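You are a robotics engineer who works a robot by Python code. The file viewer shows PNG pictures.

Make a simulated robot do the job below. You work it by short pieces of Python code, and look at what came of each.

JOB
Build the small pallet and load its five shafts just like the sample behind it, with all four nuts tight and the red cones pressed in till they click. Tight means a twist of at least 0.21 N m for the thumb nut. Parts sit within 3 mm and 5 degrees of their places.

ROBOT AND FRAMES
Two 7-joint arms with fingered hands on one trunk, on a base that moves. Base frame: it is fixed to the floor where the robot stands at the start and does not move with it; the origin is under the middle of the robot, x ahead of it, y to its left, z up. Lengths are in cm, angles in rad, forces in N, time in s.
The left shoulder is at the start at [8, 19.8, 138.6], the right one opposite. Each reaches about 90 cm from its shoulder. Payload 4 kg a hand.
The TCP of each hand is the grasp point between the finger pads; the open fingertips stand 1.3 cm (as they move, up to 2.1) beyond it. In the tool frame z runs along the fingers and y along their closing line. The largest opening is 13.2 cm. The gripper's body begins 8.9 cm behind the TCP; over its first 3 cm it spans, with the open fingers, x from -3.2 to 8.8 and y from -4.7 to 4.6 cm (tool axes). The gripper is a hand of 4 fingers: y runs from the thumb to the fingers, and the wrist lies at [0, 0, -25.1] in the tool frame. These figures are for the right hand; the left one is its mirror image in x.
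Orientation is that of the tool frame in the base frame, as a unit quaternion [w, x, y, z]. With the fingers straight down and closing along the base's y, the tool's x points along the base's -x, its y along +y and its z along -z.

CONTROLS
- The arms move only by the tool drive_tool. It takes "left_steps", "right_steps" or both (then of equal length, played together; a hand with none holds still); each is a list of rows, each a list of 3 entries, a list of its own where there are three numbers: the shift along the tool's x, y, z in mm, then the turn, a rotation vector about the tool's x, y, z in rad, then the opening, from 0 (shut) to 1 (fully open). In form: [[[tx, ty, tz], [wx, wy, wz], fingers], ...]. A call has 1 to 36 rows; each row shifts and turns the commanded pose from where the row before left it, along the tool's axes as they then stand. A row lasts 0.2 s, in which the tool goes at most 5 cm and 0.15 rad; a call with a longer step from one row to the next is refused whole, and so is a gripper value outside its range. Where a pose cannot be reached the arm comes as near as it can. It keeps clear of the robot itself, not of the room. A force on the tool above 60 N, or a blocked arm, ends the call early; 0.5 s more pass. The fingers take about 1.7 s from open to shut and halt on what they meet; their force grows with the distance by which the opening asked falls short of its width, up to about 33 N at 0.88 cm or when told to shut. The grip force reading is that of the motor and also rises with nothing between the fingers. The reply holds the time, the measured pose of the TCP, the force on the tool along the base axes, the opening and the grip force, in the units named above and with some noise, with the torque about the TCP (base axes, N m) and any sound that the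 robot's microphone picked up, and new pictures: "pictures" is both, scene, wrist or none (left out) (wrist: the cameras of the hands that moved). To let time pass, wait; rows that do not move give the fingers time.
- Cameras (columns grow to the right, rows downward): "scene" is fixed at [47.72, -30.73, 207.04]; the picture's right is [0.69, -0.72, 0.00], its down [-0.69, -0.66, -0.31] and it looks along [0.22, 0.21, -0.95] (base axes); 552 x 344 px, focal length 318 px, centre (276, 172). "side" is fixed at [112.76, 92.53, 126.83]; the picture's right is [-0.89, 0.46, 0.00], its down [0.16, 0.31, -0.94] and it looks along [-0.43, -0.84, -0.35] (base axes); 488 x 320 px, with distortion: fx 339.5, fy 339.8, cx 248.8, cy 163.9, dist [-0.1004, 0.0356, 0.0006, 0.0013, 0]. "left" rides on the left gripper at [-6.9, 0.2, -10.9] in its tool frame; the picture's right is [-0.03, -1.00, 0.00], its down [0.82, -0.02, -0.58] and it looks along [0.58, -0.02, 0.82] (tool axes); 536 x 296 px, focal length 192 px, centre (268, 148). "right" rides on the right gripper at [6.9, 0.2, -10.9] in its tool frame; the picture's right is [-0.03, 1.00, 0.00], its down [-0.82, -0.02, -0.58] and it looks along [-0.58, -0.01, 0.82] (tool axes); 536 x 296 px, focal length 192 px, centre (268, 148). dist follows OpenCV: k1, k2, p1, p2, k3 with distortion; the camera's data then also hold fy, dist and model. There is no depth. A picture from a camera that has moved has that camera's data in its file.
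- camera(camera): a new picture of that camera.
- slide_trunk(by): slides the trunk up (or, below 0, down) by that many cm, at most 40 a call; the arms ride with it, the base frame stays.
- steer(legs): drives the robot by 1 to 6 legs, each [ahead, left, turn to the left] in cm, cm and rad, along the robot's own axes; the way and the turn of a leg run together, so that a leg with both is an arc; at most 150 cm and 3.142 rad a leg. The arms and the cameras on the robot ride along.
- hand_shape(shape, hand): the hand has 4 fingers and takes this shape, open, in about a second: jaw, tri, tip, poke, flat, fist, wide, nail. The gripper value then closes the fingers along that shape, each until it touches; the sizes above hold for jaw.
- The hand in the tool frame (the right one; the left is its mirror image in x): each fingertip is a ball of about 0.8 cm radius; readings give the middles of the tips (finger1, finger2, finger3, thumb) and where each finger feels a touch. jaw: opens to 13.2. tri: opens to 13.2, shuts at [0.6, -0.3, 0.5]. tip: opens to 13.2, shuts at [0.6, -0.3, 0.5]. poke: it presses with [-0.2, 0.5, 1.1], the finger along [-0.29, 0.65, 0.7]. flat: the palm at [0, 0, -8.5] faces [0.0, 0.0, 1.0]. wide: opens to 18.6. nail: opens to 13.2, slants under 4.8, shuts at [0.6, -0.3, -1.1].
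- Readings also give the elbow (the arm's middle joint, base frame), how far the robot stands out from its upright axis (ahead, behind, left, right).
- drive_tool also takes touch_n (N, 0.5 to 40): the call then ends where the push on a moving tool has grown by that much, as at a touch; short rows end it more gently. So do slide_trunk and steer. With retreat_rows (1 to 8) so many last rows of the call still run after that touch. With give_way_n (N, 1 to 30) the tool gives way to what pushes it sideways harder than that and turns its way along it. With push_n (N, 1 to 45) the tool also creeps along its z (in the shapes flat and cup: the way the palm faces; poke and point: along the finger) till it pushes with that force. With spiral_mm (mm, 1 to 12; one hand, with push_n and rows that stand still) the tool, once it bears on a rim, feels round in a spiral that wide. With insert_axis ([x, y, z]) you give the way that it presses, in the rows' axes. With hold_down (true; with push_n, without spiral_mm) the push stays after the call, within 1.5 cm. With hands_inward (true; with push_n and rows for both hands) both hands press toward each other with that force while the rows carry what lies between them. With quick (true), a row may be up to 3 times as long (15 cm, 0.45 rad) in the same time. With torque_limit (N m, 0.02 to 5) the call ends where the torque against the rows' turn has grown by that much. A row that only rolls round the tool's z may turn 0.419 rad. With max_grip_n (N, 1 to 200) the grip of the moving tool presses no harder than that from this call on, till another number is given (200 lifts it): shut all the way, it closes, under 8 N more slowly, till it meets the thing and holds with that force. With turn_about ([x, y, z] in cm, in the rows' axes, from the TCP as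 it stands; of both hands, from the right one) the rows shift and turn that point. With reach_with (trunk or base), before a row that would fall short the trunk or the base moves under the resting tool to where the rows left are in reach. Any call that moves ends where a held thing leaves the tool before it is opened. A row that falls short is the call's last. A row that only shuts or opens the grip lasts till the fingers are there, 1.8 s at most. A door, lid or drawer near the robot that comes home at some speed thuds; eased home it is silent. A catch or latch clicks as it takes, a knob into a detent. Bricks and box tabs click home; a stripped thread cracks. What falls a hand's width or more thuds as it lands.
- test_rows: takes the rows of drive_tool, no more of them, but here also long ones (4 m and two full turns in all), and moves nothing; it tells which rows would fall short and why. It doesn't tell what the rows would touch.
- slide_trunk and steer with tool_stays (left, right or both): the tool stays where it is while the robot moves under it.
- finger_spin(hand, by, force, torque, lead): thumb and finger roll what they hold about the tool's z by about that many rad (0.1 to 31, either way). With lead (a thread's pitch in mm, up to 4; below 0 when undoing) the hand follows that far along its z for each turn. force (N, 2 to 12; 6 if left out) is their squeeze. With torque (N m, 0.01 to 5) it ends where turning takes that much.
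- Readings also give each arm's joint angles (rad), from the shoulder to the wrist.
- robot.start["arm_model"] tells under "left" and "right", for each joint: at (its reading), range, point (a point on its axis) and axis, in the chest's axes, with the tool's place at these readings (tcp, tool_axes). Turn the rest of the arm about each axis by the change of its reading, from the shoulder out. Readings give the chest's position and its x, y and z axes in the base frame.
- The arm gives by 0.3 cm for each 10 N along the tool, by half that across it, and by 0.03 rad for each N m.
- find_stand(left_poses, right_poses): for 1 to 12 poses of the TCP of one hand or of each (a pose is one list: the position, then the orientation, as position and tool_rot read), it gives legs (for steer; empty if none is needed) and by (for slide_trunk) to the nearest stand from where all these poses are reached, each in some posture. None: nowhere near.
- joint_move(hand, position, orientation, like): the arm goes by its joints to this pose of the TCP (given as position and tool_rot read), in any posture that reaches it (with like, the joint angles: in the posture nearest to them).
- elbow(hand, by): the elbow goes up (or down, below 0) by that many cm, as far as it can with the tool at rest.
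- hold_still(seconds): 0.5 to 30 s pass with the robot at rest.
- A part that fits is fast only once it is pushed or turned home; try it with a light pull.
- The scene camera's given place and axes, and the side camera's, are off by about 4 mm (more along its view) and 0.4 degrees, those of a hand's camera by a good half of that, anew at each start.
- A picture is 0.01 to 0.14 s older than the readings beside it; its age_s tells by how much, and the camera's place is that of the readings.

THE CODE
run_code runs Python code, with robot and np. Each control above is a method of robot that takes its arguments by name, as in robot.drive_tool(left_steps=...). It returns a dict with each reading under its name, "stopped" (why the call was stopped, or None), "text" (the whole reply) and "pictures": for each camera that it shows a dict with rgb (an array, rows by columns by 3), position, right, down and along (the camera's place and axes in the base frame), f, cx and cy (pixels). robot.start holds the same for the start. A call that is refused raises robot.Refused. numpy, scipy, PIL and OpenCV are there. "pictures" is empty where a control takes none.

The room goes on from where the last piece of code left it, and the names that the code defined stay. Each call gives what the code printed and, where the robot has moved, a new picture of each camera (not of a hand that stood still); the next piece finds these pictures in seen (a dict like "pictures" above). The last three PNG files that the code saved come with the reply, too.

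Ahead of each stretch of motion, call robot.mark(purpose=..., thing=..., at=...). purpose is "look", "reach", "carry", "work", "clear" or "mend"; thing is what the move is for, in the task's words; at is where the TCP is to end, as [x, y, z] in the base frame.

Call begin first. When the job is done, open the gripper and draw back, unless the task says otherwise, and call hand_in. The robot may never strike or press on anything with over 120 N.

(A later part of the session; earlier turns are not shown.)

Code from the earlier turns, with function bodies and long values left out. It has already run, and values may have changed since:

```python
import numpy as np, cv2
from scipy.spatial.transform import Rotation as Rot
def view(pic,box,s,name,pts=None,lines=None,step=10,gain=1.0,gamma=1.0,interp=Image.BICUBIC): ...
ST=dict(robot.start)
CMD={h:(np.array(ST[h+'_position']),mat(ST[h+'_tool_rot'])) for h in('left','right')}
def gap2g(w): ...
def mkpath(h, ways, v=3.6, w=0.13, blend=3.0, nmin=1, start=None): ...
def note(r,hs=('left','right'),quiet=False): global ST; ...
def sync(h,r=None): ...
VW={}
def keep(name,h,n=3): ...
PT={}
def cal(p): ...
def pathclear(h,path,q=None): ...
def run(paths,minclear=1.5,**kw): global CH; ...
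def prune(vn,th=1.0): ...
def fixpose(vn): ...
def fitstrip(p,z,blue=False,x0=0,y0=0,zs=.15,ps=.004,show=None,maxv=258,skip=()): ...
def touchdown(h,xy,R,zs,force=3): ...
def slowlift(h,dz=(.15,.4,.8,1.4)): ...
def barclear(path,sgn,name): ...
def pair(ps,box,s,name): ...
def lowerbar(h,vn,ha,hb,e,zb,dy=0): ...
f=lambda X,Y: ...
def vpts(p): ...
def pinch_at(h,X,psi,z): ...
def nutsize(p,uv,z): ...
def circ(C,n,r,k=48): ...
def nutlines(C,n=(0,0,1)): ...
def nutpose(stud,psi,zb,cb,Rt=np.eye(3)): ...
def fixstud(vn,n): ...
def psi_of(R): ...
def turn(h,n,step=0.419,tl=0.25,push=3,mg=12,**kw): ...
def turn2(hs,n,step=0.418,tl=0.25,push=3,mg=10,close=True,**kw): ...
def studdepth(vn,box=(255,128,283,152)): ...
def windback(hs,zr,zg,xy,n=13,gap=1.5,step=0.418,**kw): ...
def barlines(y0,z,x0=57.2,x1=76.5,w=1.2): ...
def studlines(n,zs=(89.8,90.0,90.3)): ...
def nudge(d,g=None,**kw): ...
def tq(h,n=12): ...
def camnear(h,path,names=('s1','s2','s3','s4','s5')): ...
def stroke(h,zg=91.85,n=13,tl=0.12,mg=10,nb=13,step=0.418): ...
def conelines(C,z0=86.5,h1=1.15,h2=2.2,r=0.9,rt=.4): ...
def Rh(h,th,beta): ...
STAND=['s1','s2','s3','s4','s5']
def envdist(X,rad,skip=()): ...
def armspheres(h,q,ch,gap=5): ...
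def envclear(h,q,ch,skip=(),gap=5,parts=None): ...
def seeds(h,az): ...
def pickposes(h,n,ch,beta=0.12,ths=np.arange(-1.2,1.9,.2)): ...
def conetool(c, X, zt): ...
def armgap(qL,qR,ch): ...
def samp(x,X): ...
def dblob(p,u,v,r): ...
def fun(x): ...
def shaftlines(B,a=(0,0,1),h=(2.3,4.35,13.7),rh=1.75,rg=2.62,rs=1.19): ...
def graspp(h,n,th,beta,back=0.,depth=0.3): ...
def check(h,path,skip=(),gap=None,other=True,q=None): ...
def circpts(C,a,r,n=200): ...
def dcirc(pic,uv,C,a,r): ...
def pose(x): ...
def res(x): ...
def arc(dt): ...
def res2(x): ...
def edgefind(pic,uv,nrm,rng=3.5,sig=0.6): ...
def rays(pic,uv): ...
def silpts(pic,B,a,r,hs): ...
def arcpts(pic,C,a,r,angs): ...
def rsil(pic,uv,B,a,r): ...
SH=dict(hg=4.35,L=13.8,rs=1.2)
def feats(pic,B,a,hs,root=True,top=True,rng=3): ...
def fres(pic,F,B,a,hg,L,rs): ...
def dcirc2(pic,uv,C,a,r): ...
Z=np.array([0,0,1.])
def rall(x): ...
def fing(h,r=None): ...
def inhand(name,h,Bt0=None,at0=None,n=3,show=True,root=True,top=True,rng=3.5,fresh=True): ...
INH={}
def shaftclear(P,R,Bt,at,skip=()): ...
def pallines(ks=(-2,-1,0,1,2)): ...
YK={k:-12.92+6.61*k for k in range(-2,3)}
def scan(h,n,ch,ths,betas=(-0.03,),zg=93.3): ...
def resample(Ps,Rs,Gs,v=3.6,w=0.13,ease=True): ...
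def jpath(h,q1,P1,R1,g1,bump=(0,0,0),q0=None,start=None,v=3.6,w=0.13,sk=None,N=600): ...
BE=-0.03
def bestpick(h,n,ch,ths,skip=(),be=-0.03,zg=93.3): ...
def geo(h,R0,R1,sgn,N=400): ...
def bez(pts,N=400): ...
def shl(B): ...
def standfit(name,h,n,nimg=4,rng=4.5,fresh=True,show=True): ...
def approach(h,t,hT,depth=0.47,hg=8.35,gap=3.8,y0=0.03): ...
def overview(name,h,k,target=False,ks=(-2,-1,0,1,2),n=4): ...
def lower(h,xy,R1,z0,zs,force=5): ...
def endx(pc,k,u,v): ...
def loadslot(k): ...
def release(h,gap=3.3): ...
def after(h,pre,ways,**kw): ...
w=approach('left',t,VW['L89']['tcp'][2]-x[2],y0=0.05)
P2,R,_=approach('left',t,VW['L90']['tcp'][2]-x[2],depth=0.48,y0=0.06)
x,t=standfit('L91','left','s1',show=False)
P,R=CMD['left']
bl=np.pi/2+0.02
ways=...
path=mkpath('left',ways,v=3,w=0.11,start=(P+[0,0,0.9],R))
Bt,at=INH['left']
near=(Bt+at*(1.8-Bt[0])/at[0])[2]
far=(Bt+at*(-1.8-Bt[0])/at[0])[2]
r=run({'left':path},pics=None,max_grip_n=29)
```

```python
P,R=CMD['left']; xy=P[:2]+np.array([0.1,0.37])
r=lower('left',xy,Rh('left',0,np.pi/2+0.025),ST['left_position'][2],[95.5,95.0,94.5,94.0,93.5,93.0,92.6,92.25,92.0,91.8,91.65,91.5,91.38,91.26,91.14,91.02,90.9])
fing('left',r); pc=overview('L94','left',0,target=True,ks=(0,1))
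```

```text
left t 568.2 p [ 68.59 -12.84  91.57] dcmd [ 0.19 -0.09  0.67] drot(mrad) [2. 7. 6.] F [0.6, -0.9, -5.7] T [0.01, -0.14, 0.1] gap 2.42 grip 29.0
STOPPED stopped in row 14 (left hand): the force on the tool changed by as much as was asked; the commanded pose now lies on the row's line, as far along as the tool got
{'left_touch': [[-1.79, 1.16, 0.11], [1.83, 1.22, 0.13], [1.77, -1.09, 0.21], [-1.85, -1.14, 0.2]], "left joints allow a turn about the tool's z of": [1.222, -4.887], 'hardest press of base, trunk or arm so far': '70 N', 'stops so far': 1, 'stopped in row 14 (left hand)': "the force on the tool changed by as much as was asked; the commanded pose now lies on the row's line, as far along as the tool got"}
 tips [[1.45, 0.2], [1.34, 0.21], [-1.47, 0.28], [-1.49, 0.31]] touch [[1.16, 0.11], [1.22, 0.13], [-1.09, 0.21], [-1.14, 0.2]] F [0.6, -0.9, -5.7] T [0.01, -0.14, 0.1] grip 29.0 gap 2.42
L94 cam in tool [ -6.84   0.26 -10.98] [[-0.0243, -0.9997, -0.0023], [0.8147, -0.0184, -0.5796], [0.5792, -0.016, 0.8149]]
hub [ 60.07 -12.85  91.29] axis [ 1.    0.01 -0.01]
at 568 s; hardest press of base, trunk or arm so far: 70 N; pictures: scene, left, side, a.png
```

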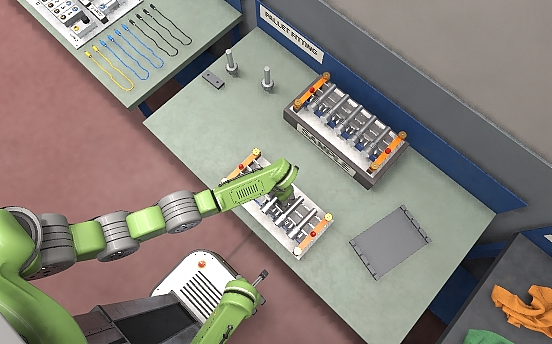

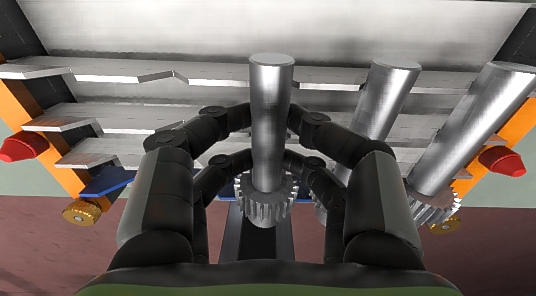

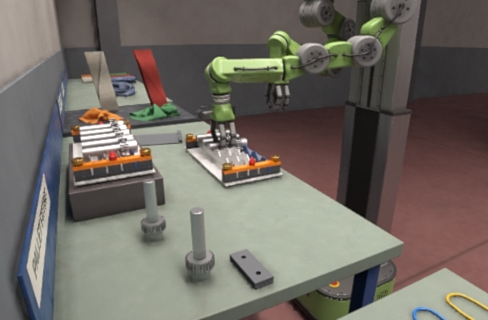

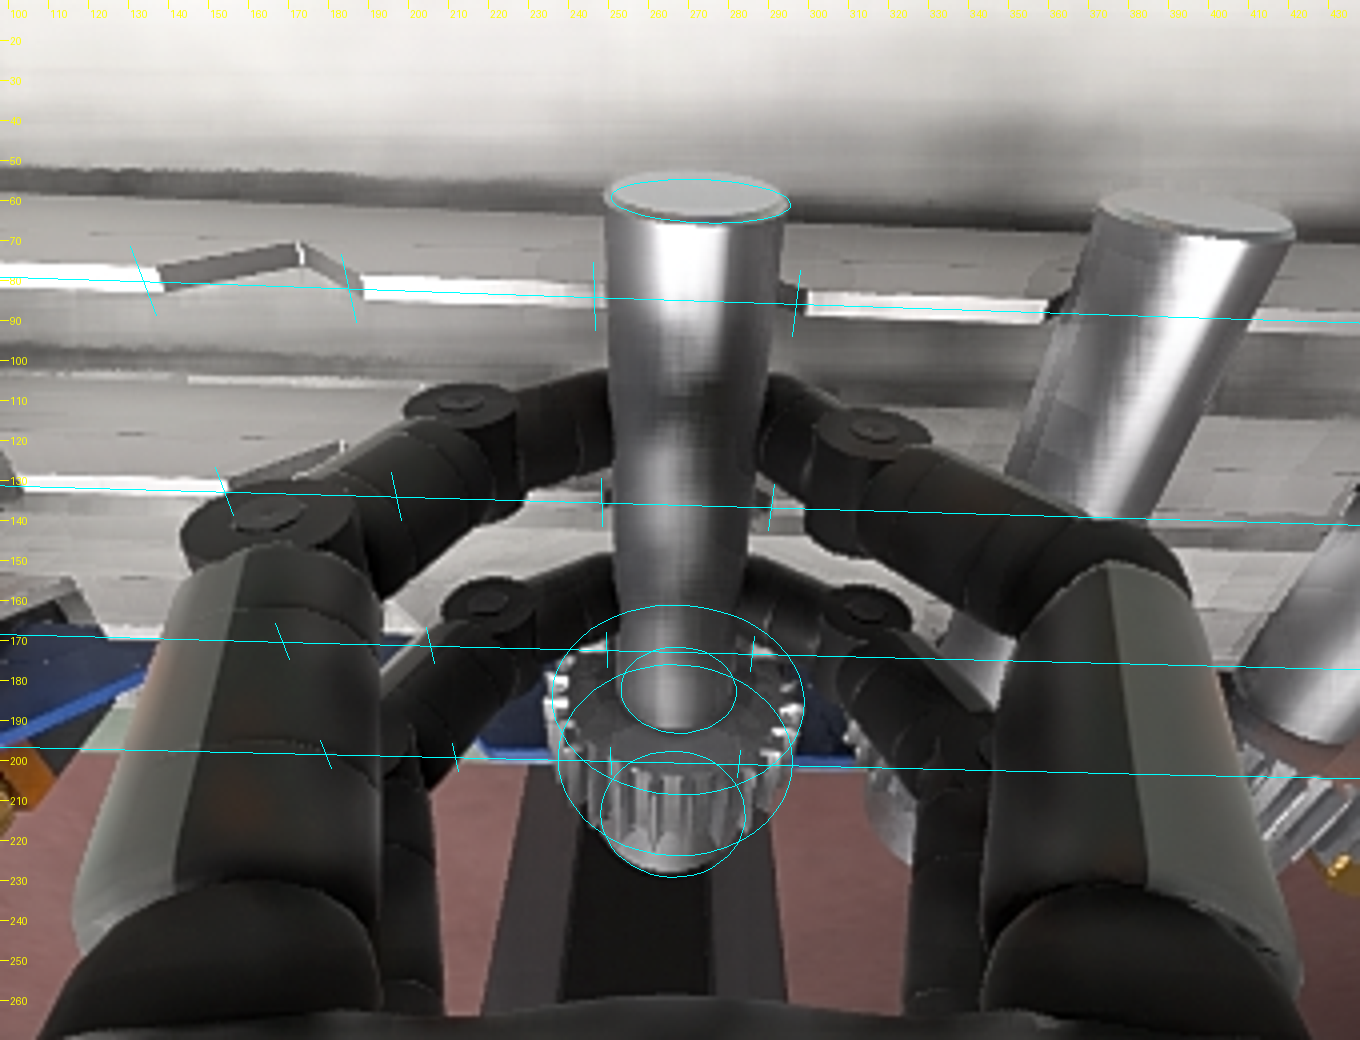

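```python
loadslot(0)
for ch in ([31,-4,138.2],[33,-3,138.2],[31,0,138.2]):
    ch=np.array(ch,float); print(ch)
    scan('left','s4',ch,(0.2,0.3,0.4))
    STAND.remove('s4'); scan('left','s3',ch,np.arange(0.8,1.25,.1)); STAND.append('s4')
```

```text
[ 31.   -4.  138.2]
s4 th 0.20 be -0.03 r 38.1 az 0.11 [0.11 0.16 0.1  0.96 0.12 0.45 1.24] col 13.7 [('1.9', 'table', 'wrist'), ('4.7', 'table', 'fore'), ('13.2', 'barL', 'elbow'), ('4.1', 'table', 'hand'), ('5.2', 'table', 'finger')]
s4 th 0.30 be -0.03 r 38.5 az 0.05 [0.05 0.15 0.18 0.87 0.45 0.54 0.89] col 13.1 [('1.9', 'table', 'wrist'), ('4.8', 'table', 'fore'), ('13.0', 'barL', 'elbow'), ('4.1', 'table', 'hand'), ('5.2', 'table', 'finger')]
s4 th 0.40 be -0.03 r 39.3 az -0.02 [-0.01  0.16  0.23  0.79  0.64  0.68  0.65] col 13.1 [('1.9', 'table', 'wrist'), ('3.3', 'pallet', 'fore'), ('12.8', 'barL', 'elbow'), ('4.1', 'table', 'hand'), ('5.2', 'table', 'finger')]
s3 th 0.80 be -0.03 r 40.9 az 0.19 [0.19 0.23 0.24 0.67 0.77 0.87 0.47] col 15.1 [('1.9', 'table', 'wrist'), ('5.1', 'table', 'fore'), ('14.7', 'pallet', 'elbow'), ('3.0', 'holder', 'hand'), ('1.5', 'holder', 'finger')]
s3 th 0.90 be -0.03 r 42.6 az 0.14 [0.14 0.33 0.2  0.57 0.81 1.03 0.38] col 16.5 [('1.8', 'table', 'wrist'), ('5.3', 'table', 'fore'), ('15.2', 'barL', 'elbow'), ('3.7', 'holder', 'hand'), ('1.6', 'holder', 'finger')]
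s3 th 1.00 be -0.03 r 44.4 az 0.10 [0.1  0.48 0.11 0.44 0.82 1.2  0.34] col 18.7 [('1.9', 'table', 'wrist'), ('5.6', 'table', 'fore'), ('16.5', 'barL', 'elbow'), ('4.1', 'table', 'hand'), ('1.6', 'holder', 'finger')]
[ 33.   -3.  138.2]
s4 th 0.20 be -0.03 r 36.0 az 0.09 [0.09 0.07 0.14 1.03 0.19 0.43 1.18] col 12.0 [('1.9', 'table', 'wrist'), ('4.6', 'table', 'fore'), ('13.2', 'pallet', 'elbow'), ('4.1', 'table', 'hand'), ('5.2', 'table', 'finger')]
s4 th 0.30 be -0.03 r 36.5 az 0.02 [0.02 0.05 0.24 0.94 0.52 0.54 0.82] col 11.4 [('1.9', 'table', 'wrist'), ('4.7', 'table', 'fore'), ('13.0', 'pallet', 'elbow'), ('4.1', 'table', 'hand'), ('5.2', 'table', 'finger')]
s4 th 0.40 be -0.03 r 37.4 az -0.04 [-0.04  0.06  0.29  0.85  0.7   0.68  0.59] col 11.4 [('1.9', 'table', 'wrist'), ('3.4', 'pallet', 'fore'), ('12.8', 'barL', 'elbow'), ('4.1', 'table', 'hand'), ('5.2', 'table', 'finger')]
s3 th 0.80 be -0.03 r 38.8 az 0.18 [0.18 0.11 0.3  0.76 0.82 0.86 0.42] col 13.1 [('1.8', 'table', 'wrist'), ('5.0', 'table', 'fore'), ('14.2', 'pallet', 'elbow'), ('3.0', 'holder', 'hand'), ('1.5', 'holder', 'finger')]
s3 th 0.90 be -0.03 r 40.4 az 0.13 [0.13 0.19 0.28 0.67 0.86 1.03 0.32] col 14.3 [('1.8', 'table', 'wrist'), ('5.1', 'table', 'fore'), ('14.4', 'pallet', 'elbow'), ('3.7', 'holder', 'hand'), ('1.6', 'holder', 'finger')]
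s3 th 1.00 be -0.03 r 42.3 az 0.09 [0.09 0.31 0.23 0.56 0.88 1.19 0.26] col 15.9 [('1.9', 'table', 'wrist'), ('5.3', 'table', 'fore'), ('15.1', 'barL', 'elbow'), ('4.1', 'table', 'hand'), ('1.6', 'holder', 'finger')]
s3 th 1.10 be -0.03 r 44.5 az 0.05 [0.05 0.49 0.11 0.42 0.87 1.35 0.24] col 18.5 [('1.9', 'table', 'wrist'), ('5.7', 'table', 'fore'), ('16.6', 'barL', 'elbow'), ('4.1', 'table', 'hand'), ('1.6', 'holder', 'finger')]
[ 31.    0.  138.2]
s4 th 0.20 be -0.03 r 37.8 az 0.01 [0.01 0.13 0.16 0.92 0.35 0.5  1.  ] col 12.7 [('1.9', 'table', 'wrist'), ('4.8', 'table', 'fore'), ('14.9', 'pallet', 'elbow'), ('4.1', 'table', 'hand'), ('5.2', 'table', 'finger')]
s4 th 0.30 be -0.03 r 38.5 az -0.06 [-0.06  0.13  0.23  0.84  0.59  0.62  0.72] col 12.4 [('1.9', 'table', 'wrist'), ('4.9', 'table', 'fore'), ('14.6', 'pallet', 'elbow'), ('4.1', 'table', 'hand'), ('5.2', 'table', 'finger')]
s4 th 0.40 be -0.03 r 39.6 az -0.12 [-0.12  0.16  0.26  0.75  0.73  0.77  0.54] col 12.8 [('1.9', 'table', 'wrist'), ('3.8', 'pallet', 'fore'), ('14.3', 'pallet', 'elbow'), ('4.1', 'table', 'hand'), ('5.2', 'table', 'finger')]
s3 th 0.80 be -0.03 r 40.4 az 0.09 [0.09 0.19 0.27 0.68 0.83 0.96 0.38] col 14.1 [('1.9', 'table', 'wrist'), ('5.1', 'table', 'fore'), ('16.0', 'pallet', 'elbow'), ('3.0', 'holder', 'hand'), ('1.5', 'holder', 'finger')]
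s3 th 0.90 be -0.03 r 42.2 az 0.05 [0.05 0.3  0.23 0.58 0.86 1.12 0.3 ] col 15.6 [('1.9', 'table', 'wrist'), ('5.3', 'table', 'fore'), ('16.3', 'pallet', 'elbow'), ('3.7', 'holder', 'hand'), ('1.6', 'holder', 'finger')]
s3 th 1.00 be -0.03 r 44.2 az 0.01 [0.01 0.46 0.13 0.44 0.86 1.29 0.27] col 17.9 [('1.9', 'table', 'wrist'), ('5.6', 'table', 'fore'), ('17.5', 'pallet', 'elbow'), ('4.1', 'table', 'hand'), ('1.6', 'holder', 'finger')]
at 568 s; hardest press of base, trunk or arm so far: 70 N; pictures: none, as the robot has not moved
```

```python
P,R=CMD['left']; P3=P+np.array([0,-0.08,-0.13])
r=run({'left':[(P3,R,0.0),(P3,R,0.0)]},check=False,pics=None); fing('left',r)
P,R=CMD['left']
robot.mark(purpose='clear',thing='shaft',at=[float(x) for x in P+[0,0,6]])
r=run({'left':after('left',release('left'),[(P+[0,0,6],R,None)],v=2.8,blend=1.5)},pics=None)
p=keep('L95','left',3); pc=cal(p)
view(pc,(168,10,468,230),4,'b.png',lines=shaftlines([59.96,YK[0],91.24],(1,0,0),h=(2.3,SH['hg'],SH['L']),rs=SH['rs'])+pallines((0,1)),gamma=0.9)
CH=np.array(ST['chest position']); DB=np.array([32-CH[0],-3-CH[1],0]); print(CH,DB)
Pg,Rg=graspp('left','s4',0.33,BE,depth=0.0); Pa=Pg-Rg[:,2]*5.5+[0,0,6.5]; Pr=Pa-DB
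path=mkpath('left',[(np.array([69,0,100.5]),Rh('left',0.4,1.45),None),(np.array([72,15,101]),Rh('left',0.6,0.6),gap2g(4.6)),(Pr,Rg,gap2g(4.6))],v=3.8,w=0.13)
o=check('left',path)
```

```text
left t 568.9 p [ 68.59 -12.88  91.55] dcmd [ 0.19 -0.05 -0.04] drot(mrad) [2. 7. 4.] F [1.1, -0.1, -4.4] T [-0.03, -0.02, 0.01] gap 2.42 grip 29.0
{'left_touch': [[-1.73, 1.1, 0.1], [1.83, 1.15, 0.15], [1.73, -1.21, 0.25], [-1.79, -1.23, 0.19]], "left joints allow a turn about the tool's z of": [1.222, -4.887], 'hardest press of base, trunk or arm so far': '70 N', 'stops so far': 1}
 tips [[1.45, 0.2], [1.34, 0.21], [-1.47, 0.28], [-1.49, 0.31]] touch [[1.1, 0.1], [1.15, 0.15], [-1.21, 0.25], [-1.23, 0.19]] F [1.1, -0.1, -4.4] T [-0.03, -0.02, 0.01] grip 29.0 gap 2.42
left t 572.8 p [ 68.36 -12.8   97.45] dcmd [-0.04  0.03 -0.14] drot(mrad) [4. 5. 4.] F [-1.0, 0.1, 0.2] T [0.0, 0.0, 0.0] gap 3.27 grip 0.2
{"left joints allow a turn about the tool's z of": [1.222, -5.061], 'hardest press of base, trunk or arm so far': '70 N', 'stops so far': 1}
L95 cam in tool [ -7.16   0.19 -10.87] [[-0.0256, -0.9997, -0.0019], [0.8156, -0.0197, -0.5783], [0.5781, -0.0163, 0.8158]]
[  9.37 -10.82 137.76] [22.63  7.82  0.  ]
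0 [ 68.4 -11.8  97.8] [-0.38  0.48  0.88  0.34  2.42  2.11 -1.88] e0.000 col 16.3 env 3.4 g0 finger arms 17.0
1 [68.6 -8.9 98.5] [-0.34  0.37  0.98  0.38  2.39  2.14 -1.85] e0.000 col 15.0 env 4.1 g0 finger arms 18.4
2 [68.8 -5.3 99.3] [-0.29  0.27  1.07  0.44  2.35  2.16 -1.81] e0.000 col 13.8 env 5.4 g0 finger arms 20.1
3 [ 68.9  -1.9 100.1] [-0.23  0.18  1.14  0.5   2.32  2.17 -1.77] e0.000 col 12.7 env 7.6 pallet finger arms 21.6
4 [ 69.2   1.  100.5] [-0.2   0.09  1.19  0.58  2.3   2.13 -1.72] e0.000 col 11.4 env 6.9 coneL finger arms 22.7
5 [ 69.6   3.2 100.6] [-0.2  -0.02  1.22  0.69  2.27  2.03 -1.65] e0.000 col 9.8 env 6.5 coneL finger arms 23.5
6 [ 70.1   5.3 100.7] [-0.19 -0.11  1.23  0.79  2.25  1.92 -1.58] e0.000 col 8.4 env 6.4 coneL finger arms 23.6
7 [ 70.5   7.4 100.7] [-0.19 -0.2   1.22  0.89  2.23  1.8  -1.5 ] e0.000 col 7.3 env 6.8 coneL finger arms 23.7
8 [ 70.9   9.5 100.8] [-0.18 -0.26  1.18  0.97  2.21  1.67 -1.4 ] e0.000 col 6.4 env 6.8 barL finger arms 23.7
9 [ 71.3  11.6 100.9] [-0.17 -0.31  1.14  1.04  2.18  1.53 -1.3 ] e0.000 col 5.8 env 6.9 barL finger arms 23.8
10 [ 71.7  13.7 101. ] [-0.16 -0.35  1.08  1.1   2.13  1.38 -1.18] e0.000 col 5.4 env 7.6 barL finger arms 24.0
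11 [ 72.1  14.9 100.9] [-0.15 -0.38  1.02  1.15  2.09  1.22 -1.06] e0.000 col 5.1 env 7.9 barL finger arms 24.0
12 [ 72.4  15.1 100.6] [-0.15 -0.4   0.95  1.2   2.06  1.04 -0.93] e0.000 col 4.8 env 7.6 barL finger arms 23.6
13 [ 72.6  15.2 100.4] [-0.14 -0.41  0.86  1.23  1.98  0.86 -0.77] e0.000 col 4.7 env 7.3 barL finger arms 23.6
14 [ 72.9  15.2 100.1] [-0.12 -0.39  0.74  1.26  1.84  0.69 -0.56] e0.000 col 4.8 env 6.7 coneL finger arms 24.0
15 [73.1 15.3 99.9] [-0.09 -0.32  0.58  1.3   1.61  0.55 -0.28] e0.000 col 5.4 env 5.8 coneL finger arms 24.7
16 [73.3 15.4 99.7] [-0.06 -0.23  0.38  1.35  1.3   0.48  0.05] e0.000 col 6.7 env 4.8 barL hand arms 25.6
17 [73.4 15.4 99.6] [-0.05 -0.19  0.31  1.37  1.17  0.46  0.18] e0.000 col 7.3 env 4.2 barL hand arms 25.9
every row is in reach
at 573 s; hardest press of base, trunk or arm so far: 70 N; pictures: scene, left, side, b.png
```

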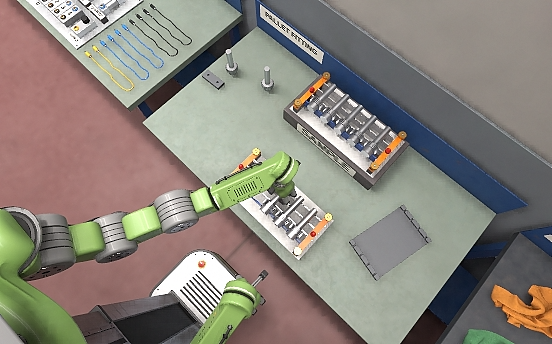

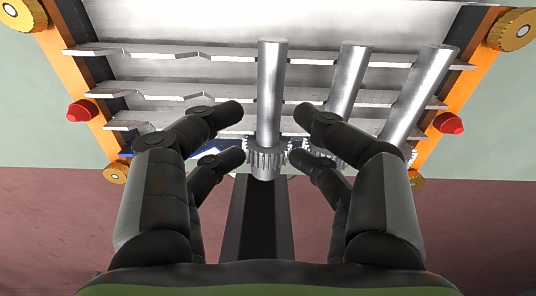

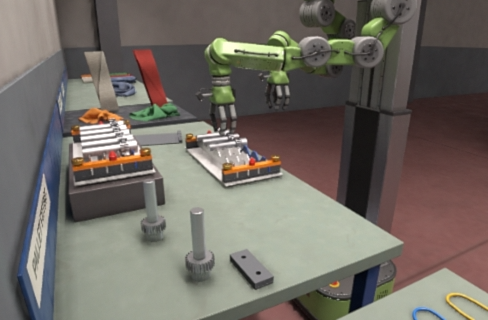

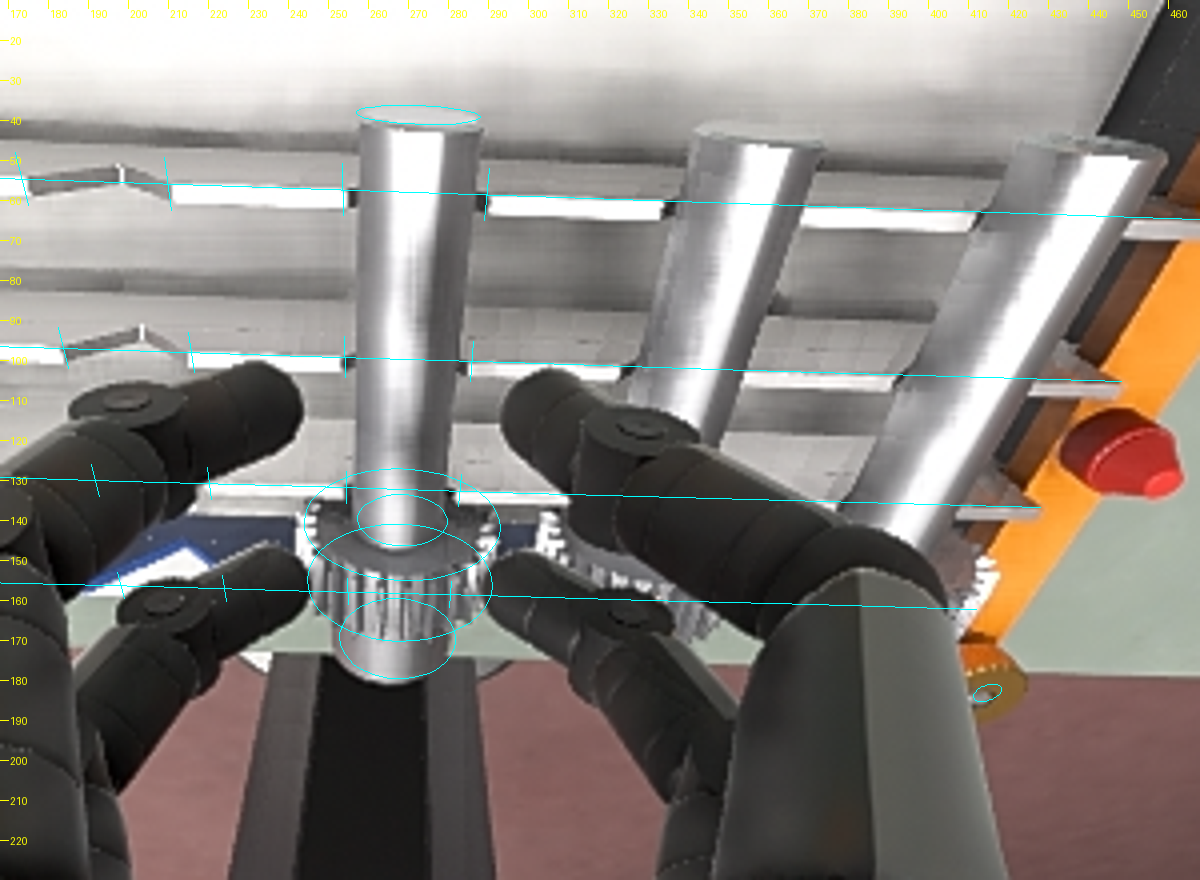

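```python
qe=o[-1][0]; qr=np.array(ST['right_joint angles'])
print([ (envclear('left',qe,CH+DB*t,gap=4.6),envclear('right',qr,CH+DB*t,gap=3.2)) for t in np.linspace(0,1,6)])
robot.mark(purpose='reach',thing='shaft',at=[float(x) for x in Pg])
r=run({'left':path},pics=None,max_grip_n=200)
qe=np.array(ST['left_joint angles']); CH=np.array(ST['chest position'])
cl=min(envclear('left',qe,CH+DB*t,gap=4.6) for t in np.linspace(0,1,12)); print(cl,qe,ST['robot x, y, heading'])
assert cl[0]>2
hd=ST['robot x, y, heading'][2]; leg=Rot.from_euler('z',-hd).apply(DB)
r=robot.steer(legs=[[float(leg[0]),float(leg[1]),0.0]]); note(r,['left','right'],False)
CH=np.array(ST['chest position']); sync('left'); sync('right'); print(CH,ST['robot x, y, heading'])
x,t=standfit('L96','left','s4',rng=5)
```

```text
[((np.float64(4.2), 'barL', 'hand'), (np.float64(19.0), 'barR', 'finger')), ((np.float64(2.2), 'barL', 'wrist'), (np.float64(15.0), 'barR', 'finger')), ((np.float64(2.2), 'barL', 'wrist'), (np.float64(11.6), 'barR', 'finger')), ((np.float64(3.0), 'barL', 'wrist'), (np.float64(9.2), 'pallet', 'finger')), ((np.float64(3.8), 'coneL', 'wrist'), (np.float64(7.2), 'g-2', 'finger')), ((np.float64(4.4), 's4', 'finger'), (np.float64(5.3), 'g-2', 'finger'))]
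left t 576.9 p [73.4  15.44 99.4 ] dcmd [-0.    0.07 -0.22] drot(mrad) [-3.  2. -0.] F [-0.7, -0.2, 0.1] T [-0.01, -0.01, 0.04] gap 4.53 grip 0.1
{"left joints allow a turn about the tool's z of": [3.665, -2.793], 'hardest press of base, trunk or arm so far': '70 N', 'stops so far': 1}
(np.float64(1.8), 'barL', 'wrist') [-0.06 -0.18  0.31  1.35  1.14  0.46  0.21] [8.92, -10.53, 0.007]
Traceback (most recent call last):
  File "code236", line 7, in <module>
    assert cl[0]>2
           ^^^^^^^
AssertionError
at 577 s; hardest press of base, trunk or arm so far: 70 N; pictures: scene, left, side
```

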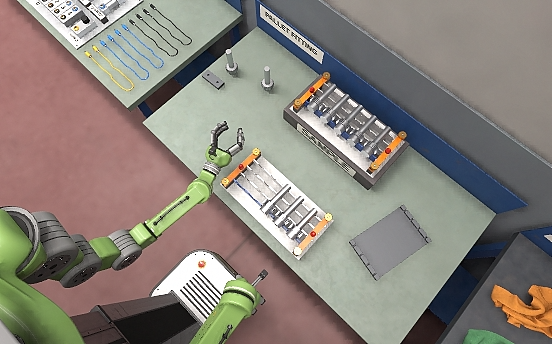

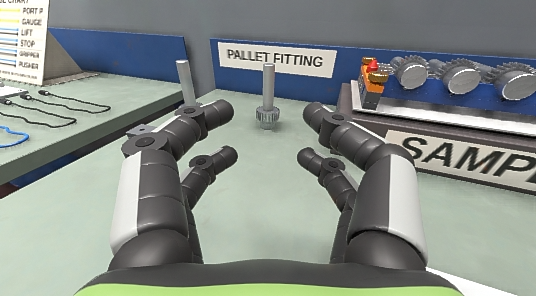

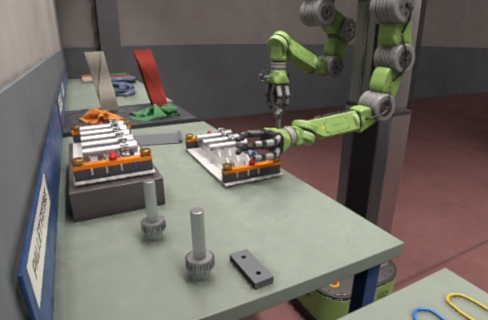

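```python
hd=ST['robot x, y, heading'][2]; leg=Rot.from_euler('z',-hd).apply(DB)
r=robot.steer(legs=[[float(leg[0]),float(leg[1]),0.0]]); note(r,['left','right'],False)
CH=np.array(ST['chest position']); sync('left'); sync('right'); print(CH,ST['robot x, y, heading'])
x,t=standfit('L96','left','s4',rng=5)
```

```text
left t 579.3 p [95.87 23.32 99.35] dcmd [22.47  7.95 -0.27] drot(mrad) [-4.  3.  4.] F [0.1, -0.2, 0.1] T [0.06, 0.0, 0.02] gap 4.53 grip 0.0
right t 579.3 p [ 59.51 -20.58 100.33] dcmd [22.33  7.89  0.01] drot(mrad) [-4.  4. -0.] F [-0.3, 0.3, -0.2] T [0.02, 0.0, 0.0] gap 3.21 grip 0.1
{'hardest press of base, trunk or arm so far': '70 N', 'stops so far': 1}
[ 31.73  -2.73 138.13] [31.12, -3.01, 0.005]
L96 cam in tool [ -6.64   0.28 -10.97] [[-0.024, -0.9997, -0.0024], [0.8162, -0.0182, -0.5775], [0.5773, -0.0159, 0.8164]]
L96 base [101.94  25.    85.21] old [101.71  25.13  85.02] axis at TCP height (tool) [ 0.16 -0.4   6.28] h of TCP 14.14 med 0.18 {'sil': 40, 'root': 7, 'top': 7}
at 579 s; hardest press of base, trunk or arm so far: 70 N; pictures: scene, right, left, side, a.png
```

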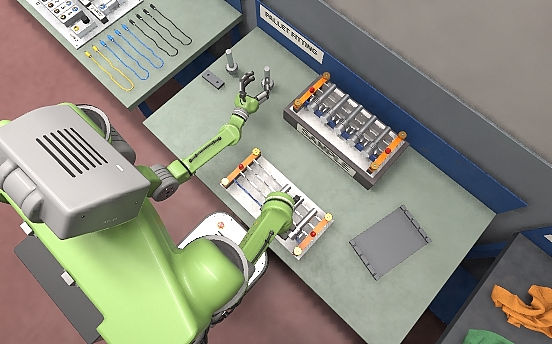

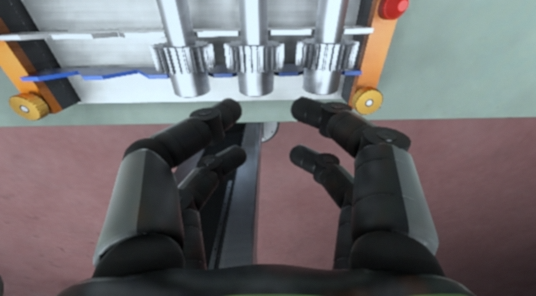

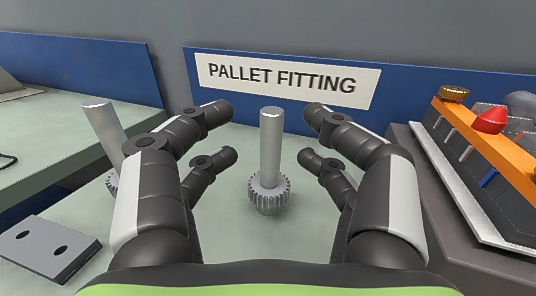

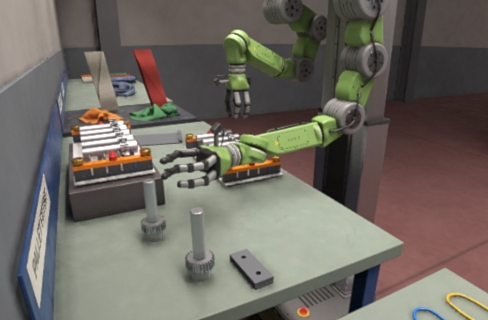

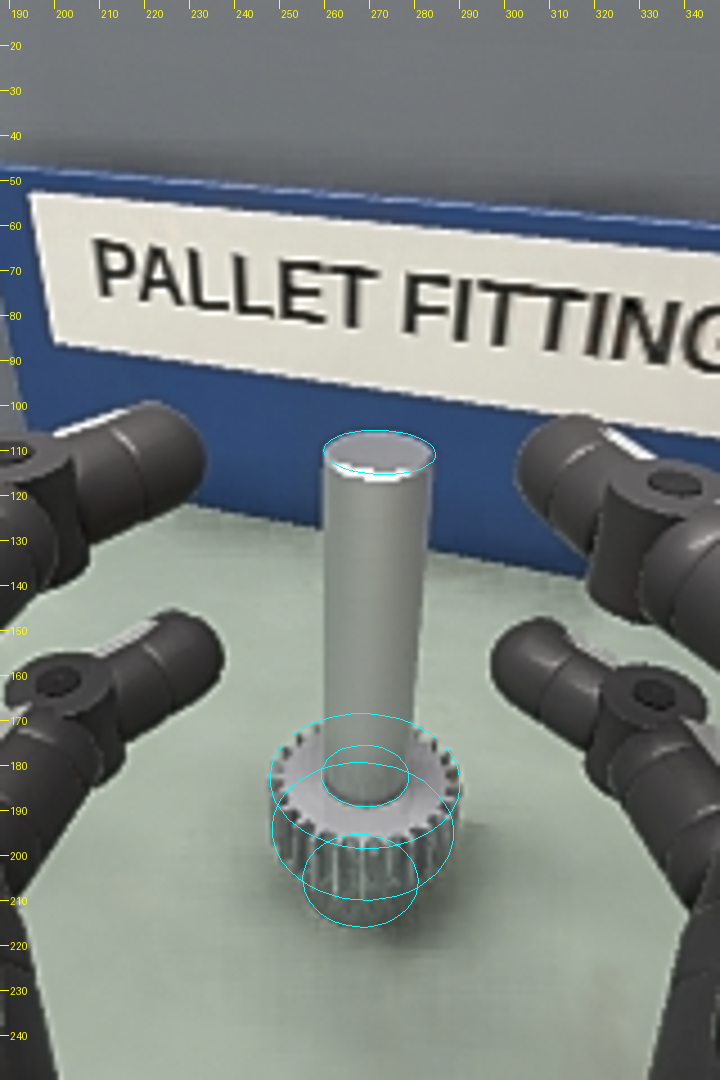

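```python
PT['s4'][:2]=x[:2]
w=approach('left',t,VW['L96']['tcp'][2]-x[2],y0=0.05,gap=4.0)
P,R=CMD['left']; f=R[:,2]*[1,1,0]
path=mkpath('left',[(w[0]-f*3.0+[0,0,1.2],R,None),w],v=2.2,blend=2.5)
o=check('left',path,skip=('s4',))
r=run({'left':path},pics=None)
x,t=standfit('L97','left','s4'); print(ST['left_fingertips'],(VW['L97']['R'].T@Z).round(3))
```

```text
0 [96.2 23.4 98.8] [-0.06 -0.16  0.28  1.33  1.11  0.48  0.23] e0.000 col 7.8 env 4.4 pallet wrist arms 25.9
1 [97.1 23.5 97.3] [-0.05 -0.09  0.22  1.28  1.01  0.49  0.34] e0.000 col 8.9 env 3.5 pallet wrist arms 26.2
2 [98.1 23.7 95.7] [-0.04 -0.01  0.15  1.21  0.89  0.52  0.46] e0.000 col 10.3 env 2.8 pallet wrist arms 26.5
3 [99.4 24.1 94.5] [-0.03  0.08  0.09  1.13  0.78  0.54  0.56] e0.000 col 11.7 env 3.0 pallet wrist arms 26.7
4 [101.   24.6  93.8] [-0.02  0.16  0.04  1.05  0.7   0.56  0.65] e0.000 col 13.1 env 2.5 table wrist arms 26.2
5 [101.5  24.8  93.6] [-0.01  0.19  0.03  1.02  0.66  0.57  0.67] e0.000 col 13.6 env 2.2 table wrist arms 26.1
every row is in reach
left t 581.0 p [101.15  24.72  93.64] dcmd [-0.36 -0.08  0.08] drot(mrad) [ 2. -1. -4.] F [-0.1, 0.5, 0.2] T [0.0, 0.06, -0.03] gap 4.12 grip 0.1
{"left joints allow a turn about the tool's z of": [3.84, -2.269], 'hardest press of base, trunk or arm so far': '70 N', 'stops so far': 1}
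L97 cam in tool [ -6.93   0.19 -10.81] [[-0.0256, -0.9996, 0.0009], [0.8171, -0.0214, -0.5761], [0.5761, -0.014, 0.8174]]
L97 base [101.75  25.07  85.09] old [101.94  25.    85.02] axis at TCP height (tool) [0.02 0.13 0.68] h of TCP 8.55 med 0.2 {'sil': 40, 'root': 7, 'top': 7}
[[-1.81, 2.85, 0.5], [1.79, 2.83, 0.53], [1.81, -2.68, 0.54], [-1.73, -2.81, 0.54]] [-1.   -0.    0.03]
at 581 s; hardest press of base, trunk or arm so far: 70 N; pictures: scene, left, side, a.png
```

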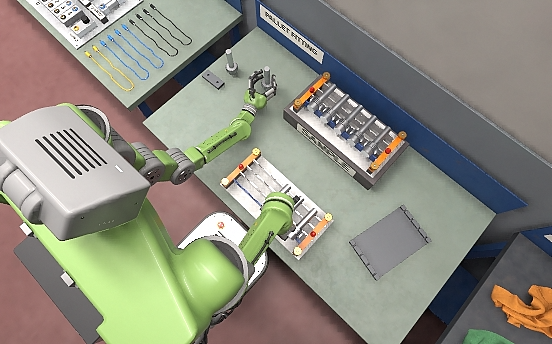

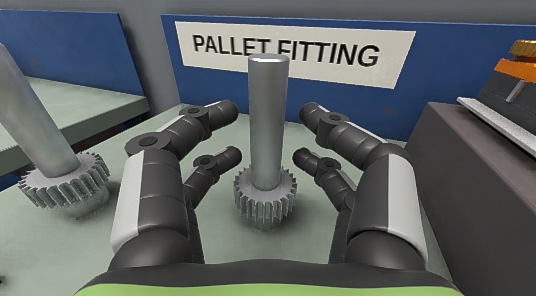

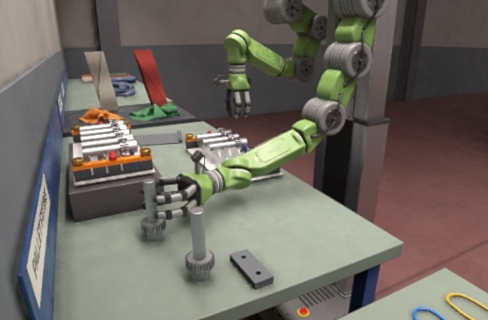

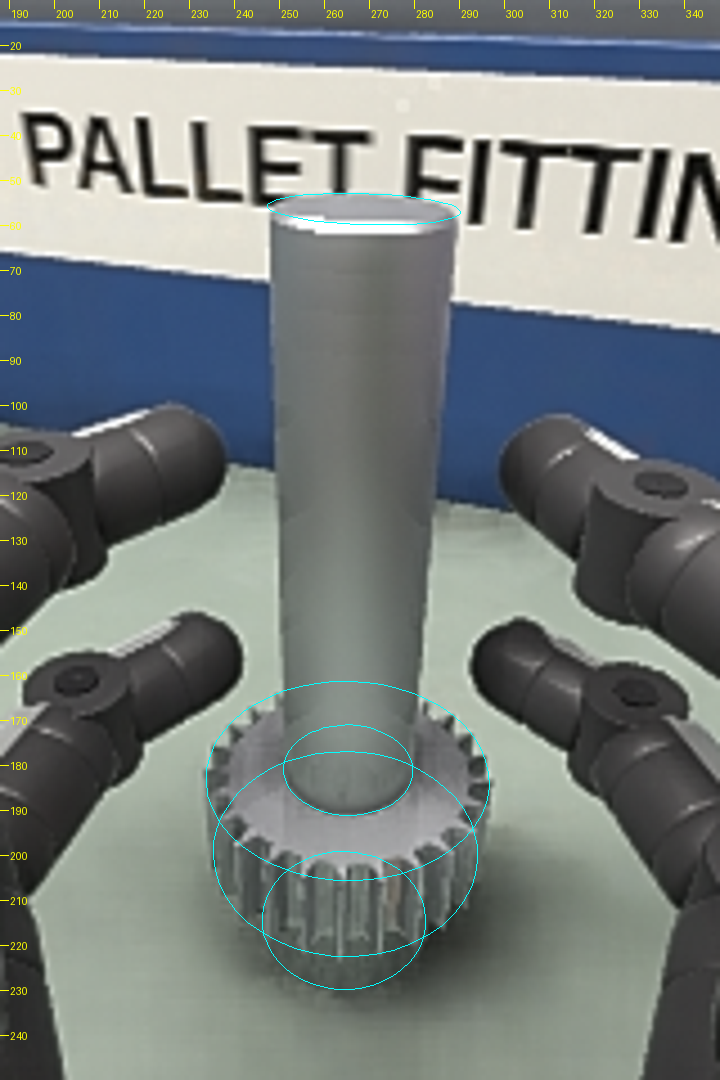

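```python
P2,R,_=approach('left',t,VW['L97']['tcp'][2]-x[2],depth=0.5,y0=0.06)
r=run({'left':[(P2,R,gap2g(3.5)),(P2,R,gap2g(3.0)),(P2,R,0.0)]},check=False,pics=None,max_grip_n=12)
fing('left',r); x,t=standfit('L98','left','s4',show=False)
STAND.remove('s4'); CH=np.array(ST['chest position'])
P,R=CMD['left']
ways=[(np.array([99,24.5,95.9]),Rh('left',0.5,0.2),0.0),(np.array([91,22,97.0]),Rh('left',0.55,0.95),0.0),(np.array([82,16,98.0]),Rh('left',0.25,bl),0.0),(np.array([71.5,4,98.0]),Rh('left',0.0,bl),0.0),(np.array([68.5,YK[1],95.8]),Rh('left',0,bl),0.0)]
path=mkpath('left',ways,v=3,w=0.11,start=(P+[0,0,0.9],R))
o=check('left',[(P+[0,0,.9],R,0.)]+path,gap=2.4); print([shaftclear(p,Rp,*INH['left']) for p,Rp,g in path])
```

```text
left t 582.4 p [101.46  25.01  93.35] dcmd [-0.2   0.08 -0.02] drot(mrad) [ 0. -1. -3.] F [0.9, 0.6, -0.5] T [-0.01, -0.02, -0.04] gap 2.73 grip 11.9
{'left_mean force': [0.75, 0.72, 0.46], 'left_touch': [[-1.75, 1.16, 0.33], [1.84, 1.07, 0.26], [1.8, -1.33, 0.24], [-1.78, -1.26, 0.29]], 'right_mean force': [-0.02, 0.08, 0.28], "left joints allow a turn about the tool's z of": [3.84, -2.269], 'hardest press of base, trunk or arm so far': '70 N', 'stops so far': 1}
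 tips [[1.7, 0.36], [1.73, 0.42], [-1.85, 0.43], [-1.81, 0.3]] touch [[1.16, 0.33], [1.07, 0.26], [-1.33, 0.24], [-1.26, 0.29]] F [0.75, 0.72, 0.46] T [-0.01, -0.02, -0.04] grip 11.9 gap 2.73
L98 cam in tool [ -6.9    0.23 -10.88] [[-0.0264, -0.9997, 0.0005], [0.8153, -0.0218, -0.5786], [0.5785, -0.0149, 0.8156]]
L98 base [101.84  25.11  85.06] old [101.94  25.    85.02] axis at TCP height (tool) [ 0.01 -0.03  0.39] h of TCP 8.29 med 0.17 {'sil': 40, 'root': 7, 'top': 7}
0 [101.7  24.9  94.3] [-0.01  0.18  0.05  1.04  0.7   0.54  0.65] e0.000 col 13.5 env 2.9 table wrist arms 26.2
1 [101.4  24.9  94.4] [-0.02  0.15  0.09  1.06  0.84  0.53  0.52] e0.000 col 12.8 env 3.8 table wrist arms 26.2
2 [100.5  24.7  95. ] [-0.06  0.04  0.24  1.1   1.22  0.55  0.14] e0.000 col 11.0 env 3.7 barL wrist arms 25.8
3 [99.5 24.6 95.6] [-0.09 -0.06  0.4   1.1   1.52  0.65 -0.2 ] e0.000 col 9.3 env 4.5 barL wrist arms 24.8
4 [98.4 24.3 96. ] [-0.11 -0.14  0.55  1.12  1.75  0.75 -0.47] e0.000 col 8.0 env 5.8 sample hand arms 24.1
5 [97.2 23.9 96.1] [-0.12 -0.22  0.67  1.13  1.95  0.84 -0.7 ] e0.000 col 6.9 env 6.1 sample hand arms 24.0
6 [96.1 23.6 96.3] [-0.12 -0.27  0.78  1.14  2.09  0.96 -0.89] e0.000 col 6.2 env 6.4 sample finger arms 24.1
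7 [94.9 23.2 96.5] [-0.11 -0.31  0.86  1.15  2.18  1.1  -1.05] e0.000 col 5.7 env 6.3 sample finger arms 24.4
8 [93.8 22.9 96.6] [-0.1  -0.33  0.94  1.15  2.25  1.24 -1.18] e0.000 col 5.4 env 6.4 sample finger arms 24.8
9 [92.6 22.5 96.8] [-0.09 -0.33  1.    1.13  2.29  1.39 -1.29] e0.000 col 5.3 env 6.6 sample finger arms 25.3
10 [91.5 22.1 96.9] [-0.07 -0.33  1.06  1.1   2.31  1.53 -1.4 ] e0.000 col 5.3 env 7.0 sample finger arms 26.0
11 [90.2 21.5 97.1] [-0.06 -0.33  1.12  1.07  2.33  1.67 -1.51] e0.000 col 5.3 env 7.0 sample finger arms 26.5
12 [88.8 20.6 97.2] [-0.05 -0.33  1.17  1.04  2.34  1.79 -1.63] e0.000 col 5.2 env 7.0 sample finger arms 26.8
13 [87.5 19.6 97.4] [-0.04 -0.33  1.22  0.99  2.34  1.91 -1.75] e0.000 col 5.3 env 7.1 sample finger arms 27.0
14 [86.1 18.7 97.5] [-0.03 -0.31  1.27  0.93  2.33  2.03 -1.86] e0.000 col 5.4 env 7.5 sample finger arms 27.2
15 [84.7 17.8 97.7] [-0.03 -0.3   1.32  0.86  2.31  2.15 -1.97] e0.000 col 5.7 env 8.1 sample finger arms 27.2
16 [83.4 16.9 97.8] [-0.02 -0.27  1.37  0.78  2.29  2.26 -2.08] e0.000 col 6.0 env 8.8 sample finger arms 27.2
17 [81.9 15.7 98. ] [-0.03 -0.28  1.41  0.71  2.26  2.35 -2.17] e0.000 col 6.0 env 8.6 barL finger arms 27.0
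18 [80.  13.8 98. ] [-0.08 -0.35  1.46  0.74  2.25  2.39 -2.19] e0.000 col 5.0 env 6.8 barL finger arms 26.6
19 [78.1 11.6 98. ] [-0.13 -0.44  1.51  0.79  2.24  2.4  -2.18] e0.000 col 4.4 env 5.5 barL finger arms 24.8
20 [76.2  9.3 98. ] [-0.2  -0.52  1.54  0.85  2.23  2.41 -2.17] e0.000 col 4.8 env 5.1 barL finger arms 21.8
21 [74.2  7.1 98. ] [-0.27 -0.6   1.56  0.9   2.23  2.42 -2.15] e0.000 col 5.8 env 5.0 barL finger arms 18.8
22 [72.3  4.8 98. ] [-0.35 -0.65  1.58  0.95  2.22  2.42 -2.13] e0.000 col 6.8 env 5.0 barL finger arms 15.8
23 [71.   2.3 97.6] [-0.43 -0.66  1.56  0.97  2.23  2.42 -2.06] e0.000 col 7.8 env 4.3 coneL finger arms 13.1
24 [70.2 -0.4 97.1] [-0.51 -0.62  1.52  0.97  2.23  2.41 -1.98] e0.000 col 8.7 env 4.5 coneL finger arms 10.5
25 [69.4 -3.2 96.5] [-0.58 -0.57  1.47  0.96  2.24  2.4  -1.89] e0.000 col 9.5 env 4.1 pallet finger arms 8.1
26 [68.7 -5.5 96. ] [-0.65 -0.52  1.42  0.95  2.25  2.39 -1.82] e0.000 col 10.0 env 3.3 g0 finger arms 6.0
27 [68.5 -6.3 95.8] [-0.67 -0.5   1.41  0.95  2.26  2.38 -1.8 ] e0.000 col 10.2 env 2.6 g0 finger arms 5.3
every row is in reach
[(-0.1, 'table', 1), (0.5, 'table', 1), (1.1, 'table', 1), (1.6, 'table', 1), (1.9, 'table', 1), (2.4, 'table', 1), (2.9, 'table', 1), (3.5, 'table', 1), (4.2, 'table', 1), (4.9, 'table', 1), (5.6, 'table', 1), (6.4, 'table', 1), (7.2, 'table', 1), (7.9, 'table', 3.3), (7.4, 'barL', 1), (7.2, 'barL', 1), (6.6, 'barL', 3.3), (5.4, 'barL', 3.3), (4.2, 'barL', 3.3), (3.4, 'barL', 3.3), (2.6, 'coneL', 3.3), (2.5, 'coneL', 3.3), (2.7, 'coneL', 3.3), (2.9, 'pallet', 3.3), (2.3, 'pallet', 3.3), (1.8, 'pallet', 3.3), (1.5, 'g0', 3.3)]
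at 582 s; hardest press of base, trunk or arm so far: 70 N; pictures: scene, left, side
```

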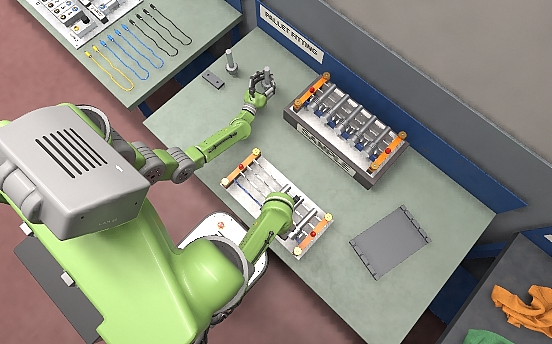

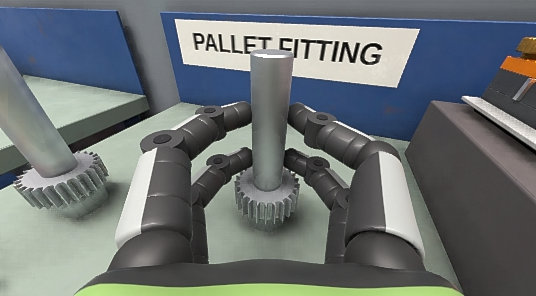

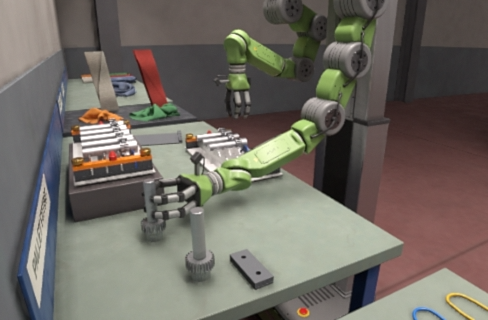

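```python
robot.mark(purpose='carry',thing='shaft',at=[68.3,float(YK[1]),91.5])
r=run({'left':[(P+[0,0,d],R,0.0) for d in (0,.15,.4,.7,.9)]},check=False,pics=None,max_grip_n=24)
fing('left',r); inhand('L99','left',(8.3,0.0,0.0),(-1,0,0.04),show=False)
Bt,at=INH['left']; near=(Bt+at*(1.8-Bt[0])/at[0])[2]; far=(Bt+at*(-1.8-Bt[0])/at[0])[2]
assert not r['stopped'] and r['left_ft_force'][2]<-6 and 0.05<near<0.55 and 0.2<far<0.7
INH['left']=(np.array([Bt[0]+0.06,Bt[1],0.55]),np.array([-1,0,-0.025]))
r=run({'left':path},pics=None,max_grip_n=29)
fing('left',r); pc=overview('L100','left',1)
```

```text
left t 584.6 p [101.48  24.85  94.39] dcmd [-0.18 -0.08  0.12] drot(mrad) [-0.  1. -3.] F [0.4, 0.0, -7.7] T [-0.03, 0.05, -0.02] gap 2.7 grip 24.1
{'left_touch': [[-1.79, 1.07, 0.23], [1.82, 1.16, 0.25], [1.77, -1.2, 0.2], [-1.7, -1.26, 0.2]], "left joints allow a turn about the tool's z of": [3.84, -2.269], 'hardest press of base, trunk or arm so far': '70 N', 'stops so far': 1}
 tips [[1.64, 0.36], [1.59, 0.31], [-1.66, 0.26], [-1.81, 0.3]] touch [[1.07, 0.23], [1.16, 0.25], [-1.2, 0.2], [-1.26, 0.2]] F [0.4, 0.0, -7.7] T [-0.03, 0.05, -0.02] grip 24.1 gap 2.7
L99 cam in tool [ -6.84   0.23 -10.84] [[-0.0266, -0.9996, -0.001], [0.818, -0.0212, -0.5747], [0.5746, -0.016, 0.8183]]
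L99 hub [ 8.31  0.   -0.07] axis [-1.   -0.01  0.05] near [-0.04  0.25] far [-0.06  0.43] rms 0.21 world [101.61  24.87  86.08] [0.03 0.01 1.  ]
left t 590.5 p [68.17 -6.32 95.94] dcmd [-0.33 -0.01  0.14] drot(mrad) [ 0. -8.  2.] F [0.2, 0.6, -8.3] T [-0.01, -0.34, 0.04] gap 2.7 grip 28.7
{'left_touch': [[-1.82, 1.09, 0.27], [1.76, 1.14, 0.15], [1.78, -1.21, 0.29], [-1.99, -1.2, 0.19]], "left joints allow a turn about the tool's z of": [1.222, -5.061], 'hardest press of base, trunk or arm so far': '70 N', 'stops so far': 1}
 tips [[1.53, 0.33], [1.59, 0.31], [-1.66, 0.26], [-1.66, 0.21]] touch [[1.09, 0.27], [1.14, 0.15], [-1.21, 0.29], [-1.2, 0.19]] F [0.2, 0.6, -8.3] T [-0.01, -0.34, 0.04] grip 28.7 gap 2.7
L100 cam in tool [ -6.92   0.24 -10.86] [[-0.0257, -0.9997, 0.0022], [0.8158, -0.0223, -0.5778], [0.5776, -0.0131, 0.8163]]
hub [59.79 -6.34 95.49] axis [1.   0.   0.01]
at 591 s; hardest press of base, trunk or arm so far: 70 N; pictures: scene, left, side, a.png
```

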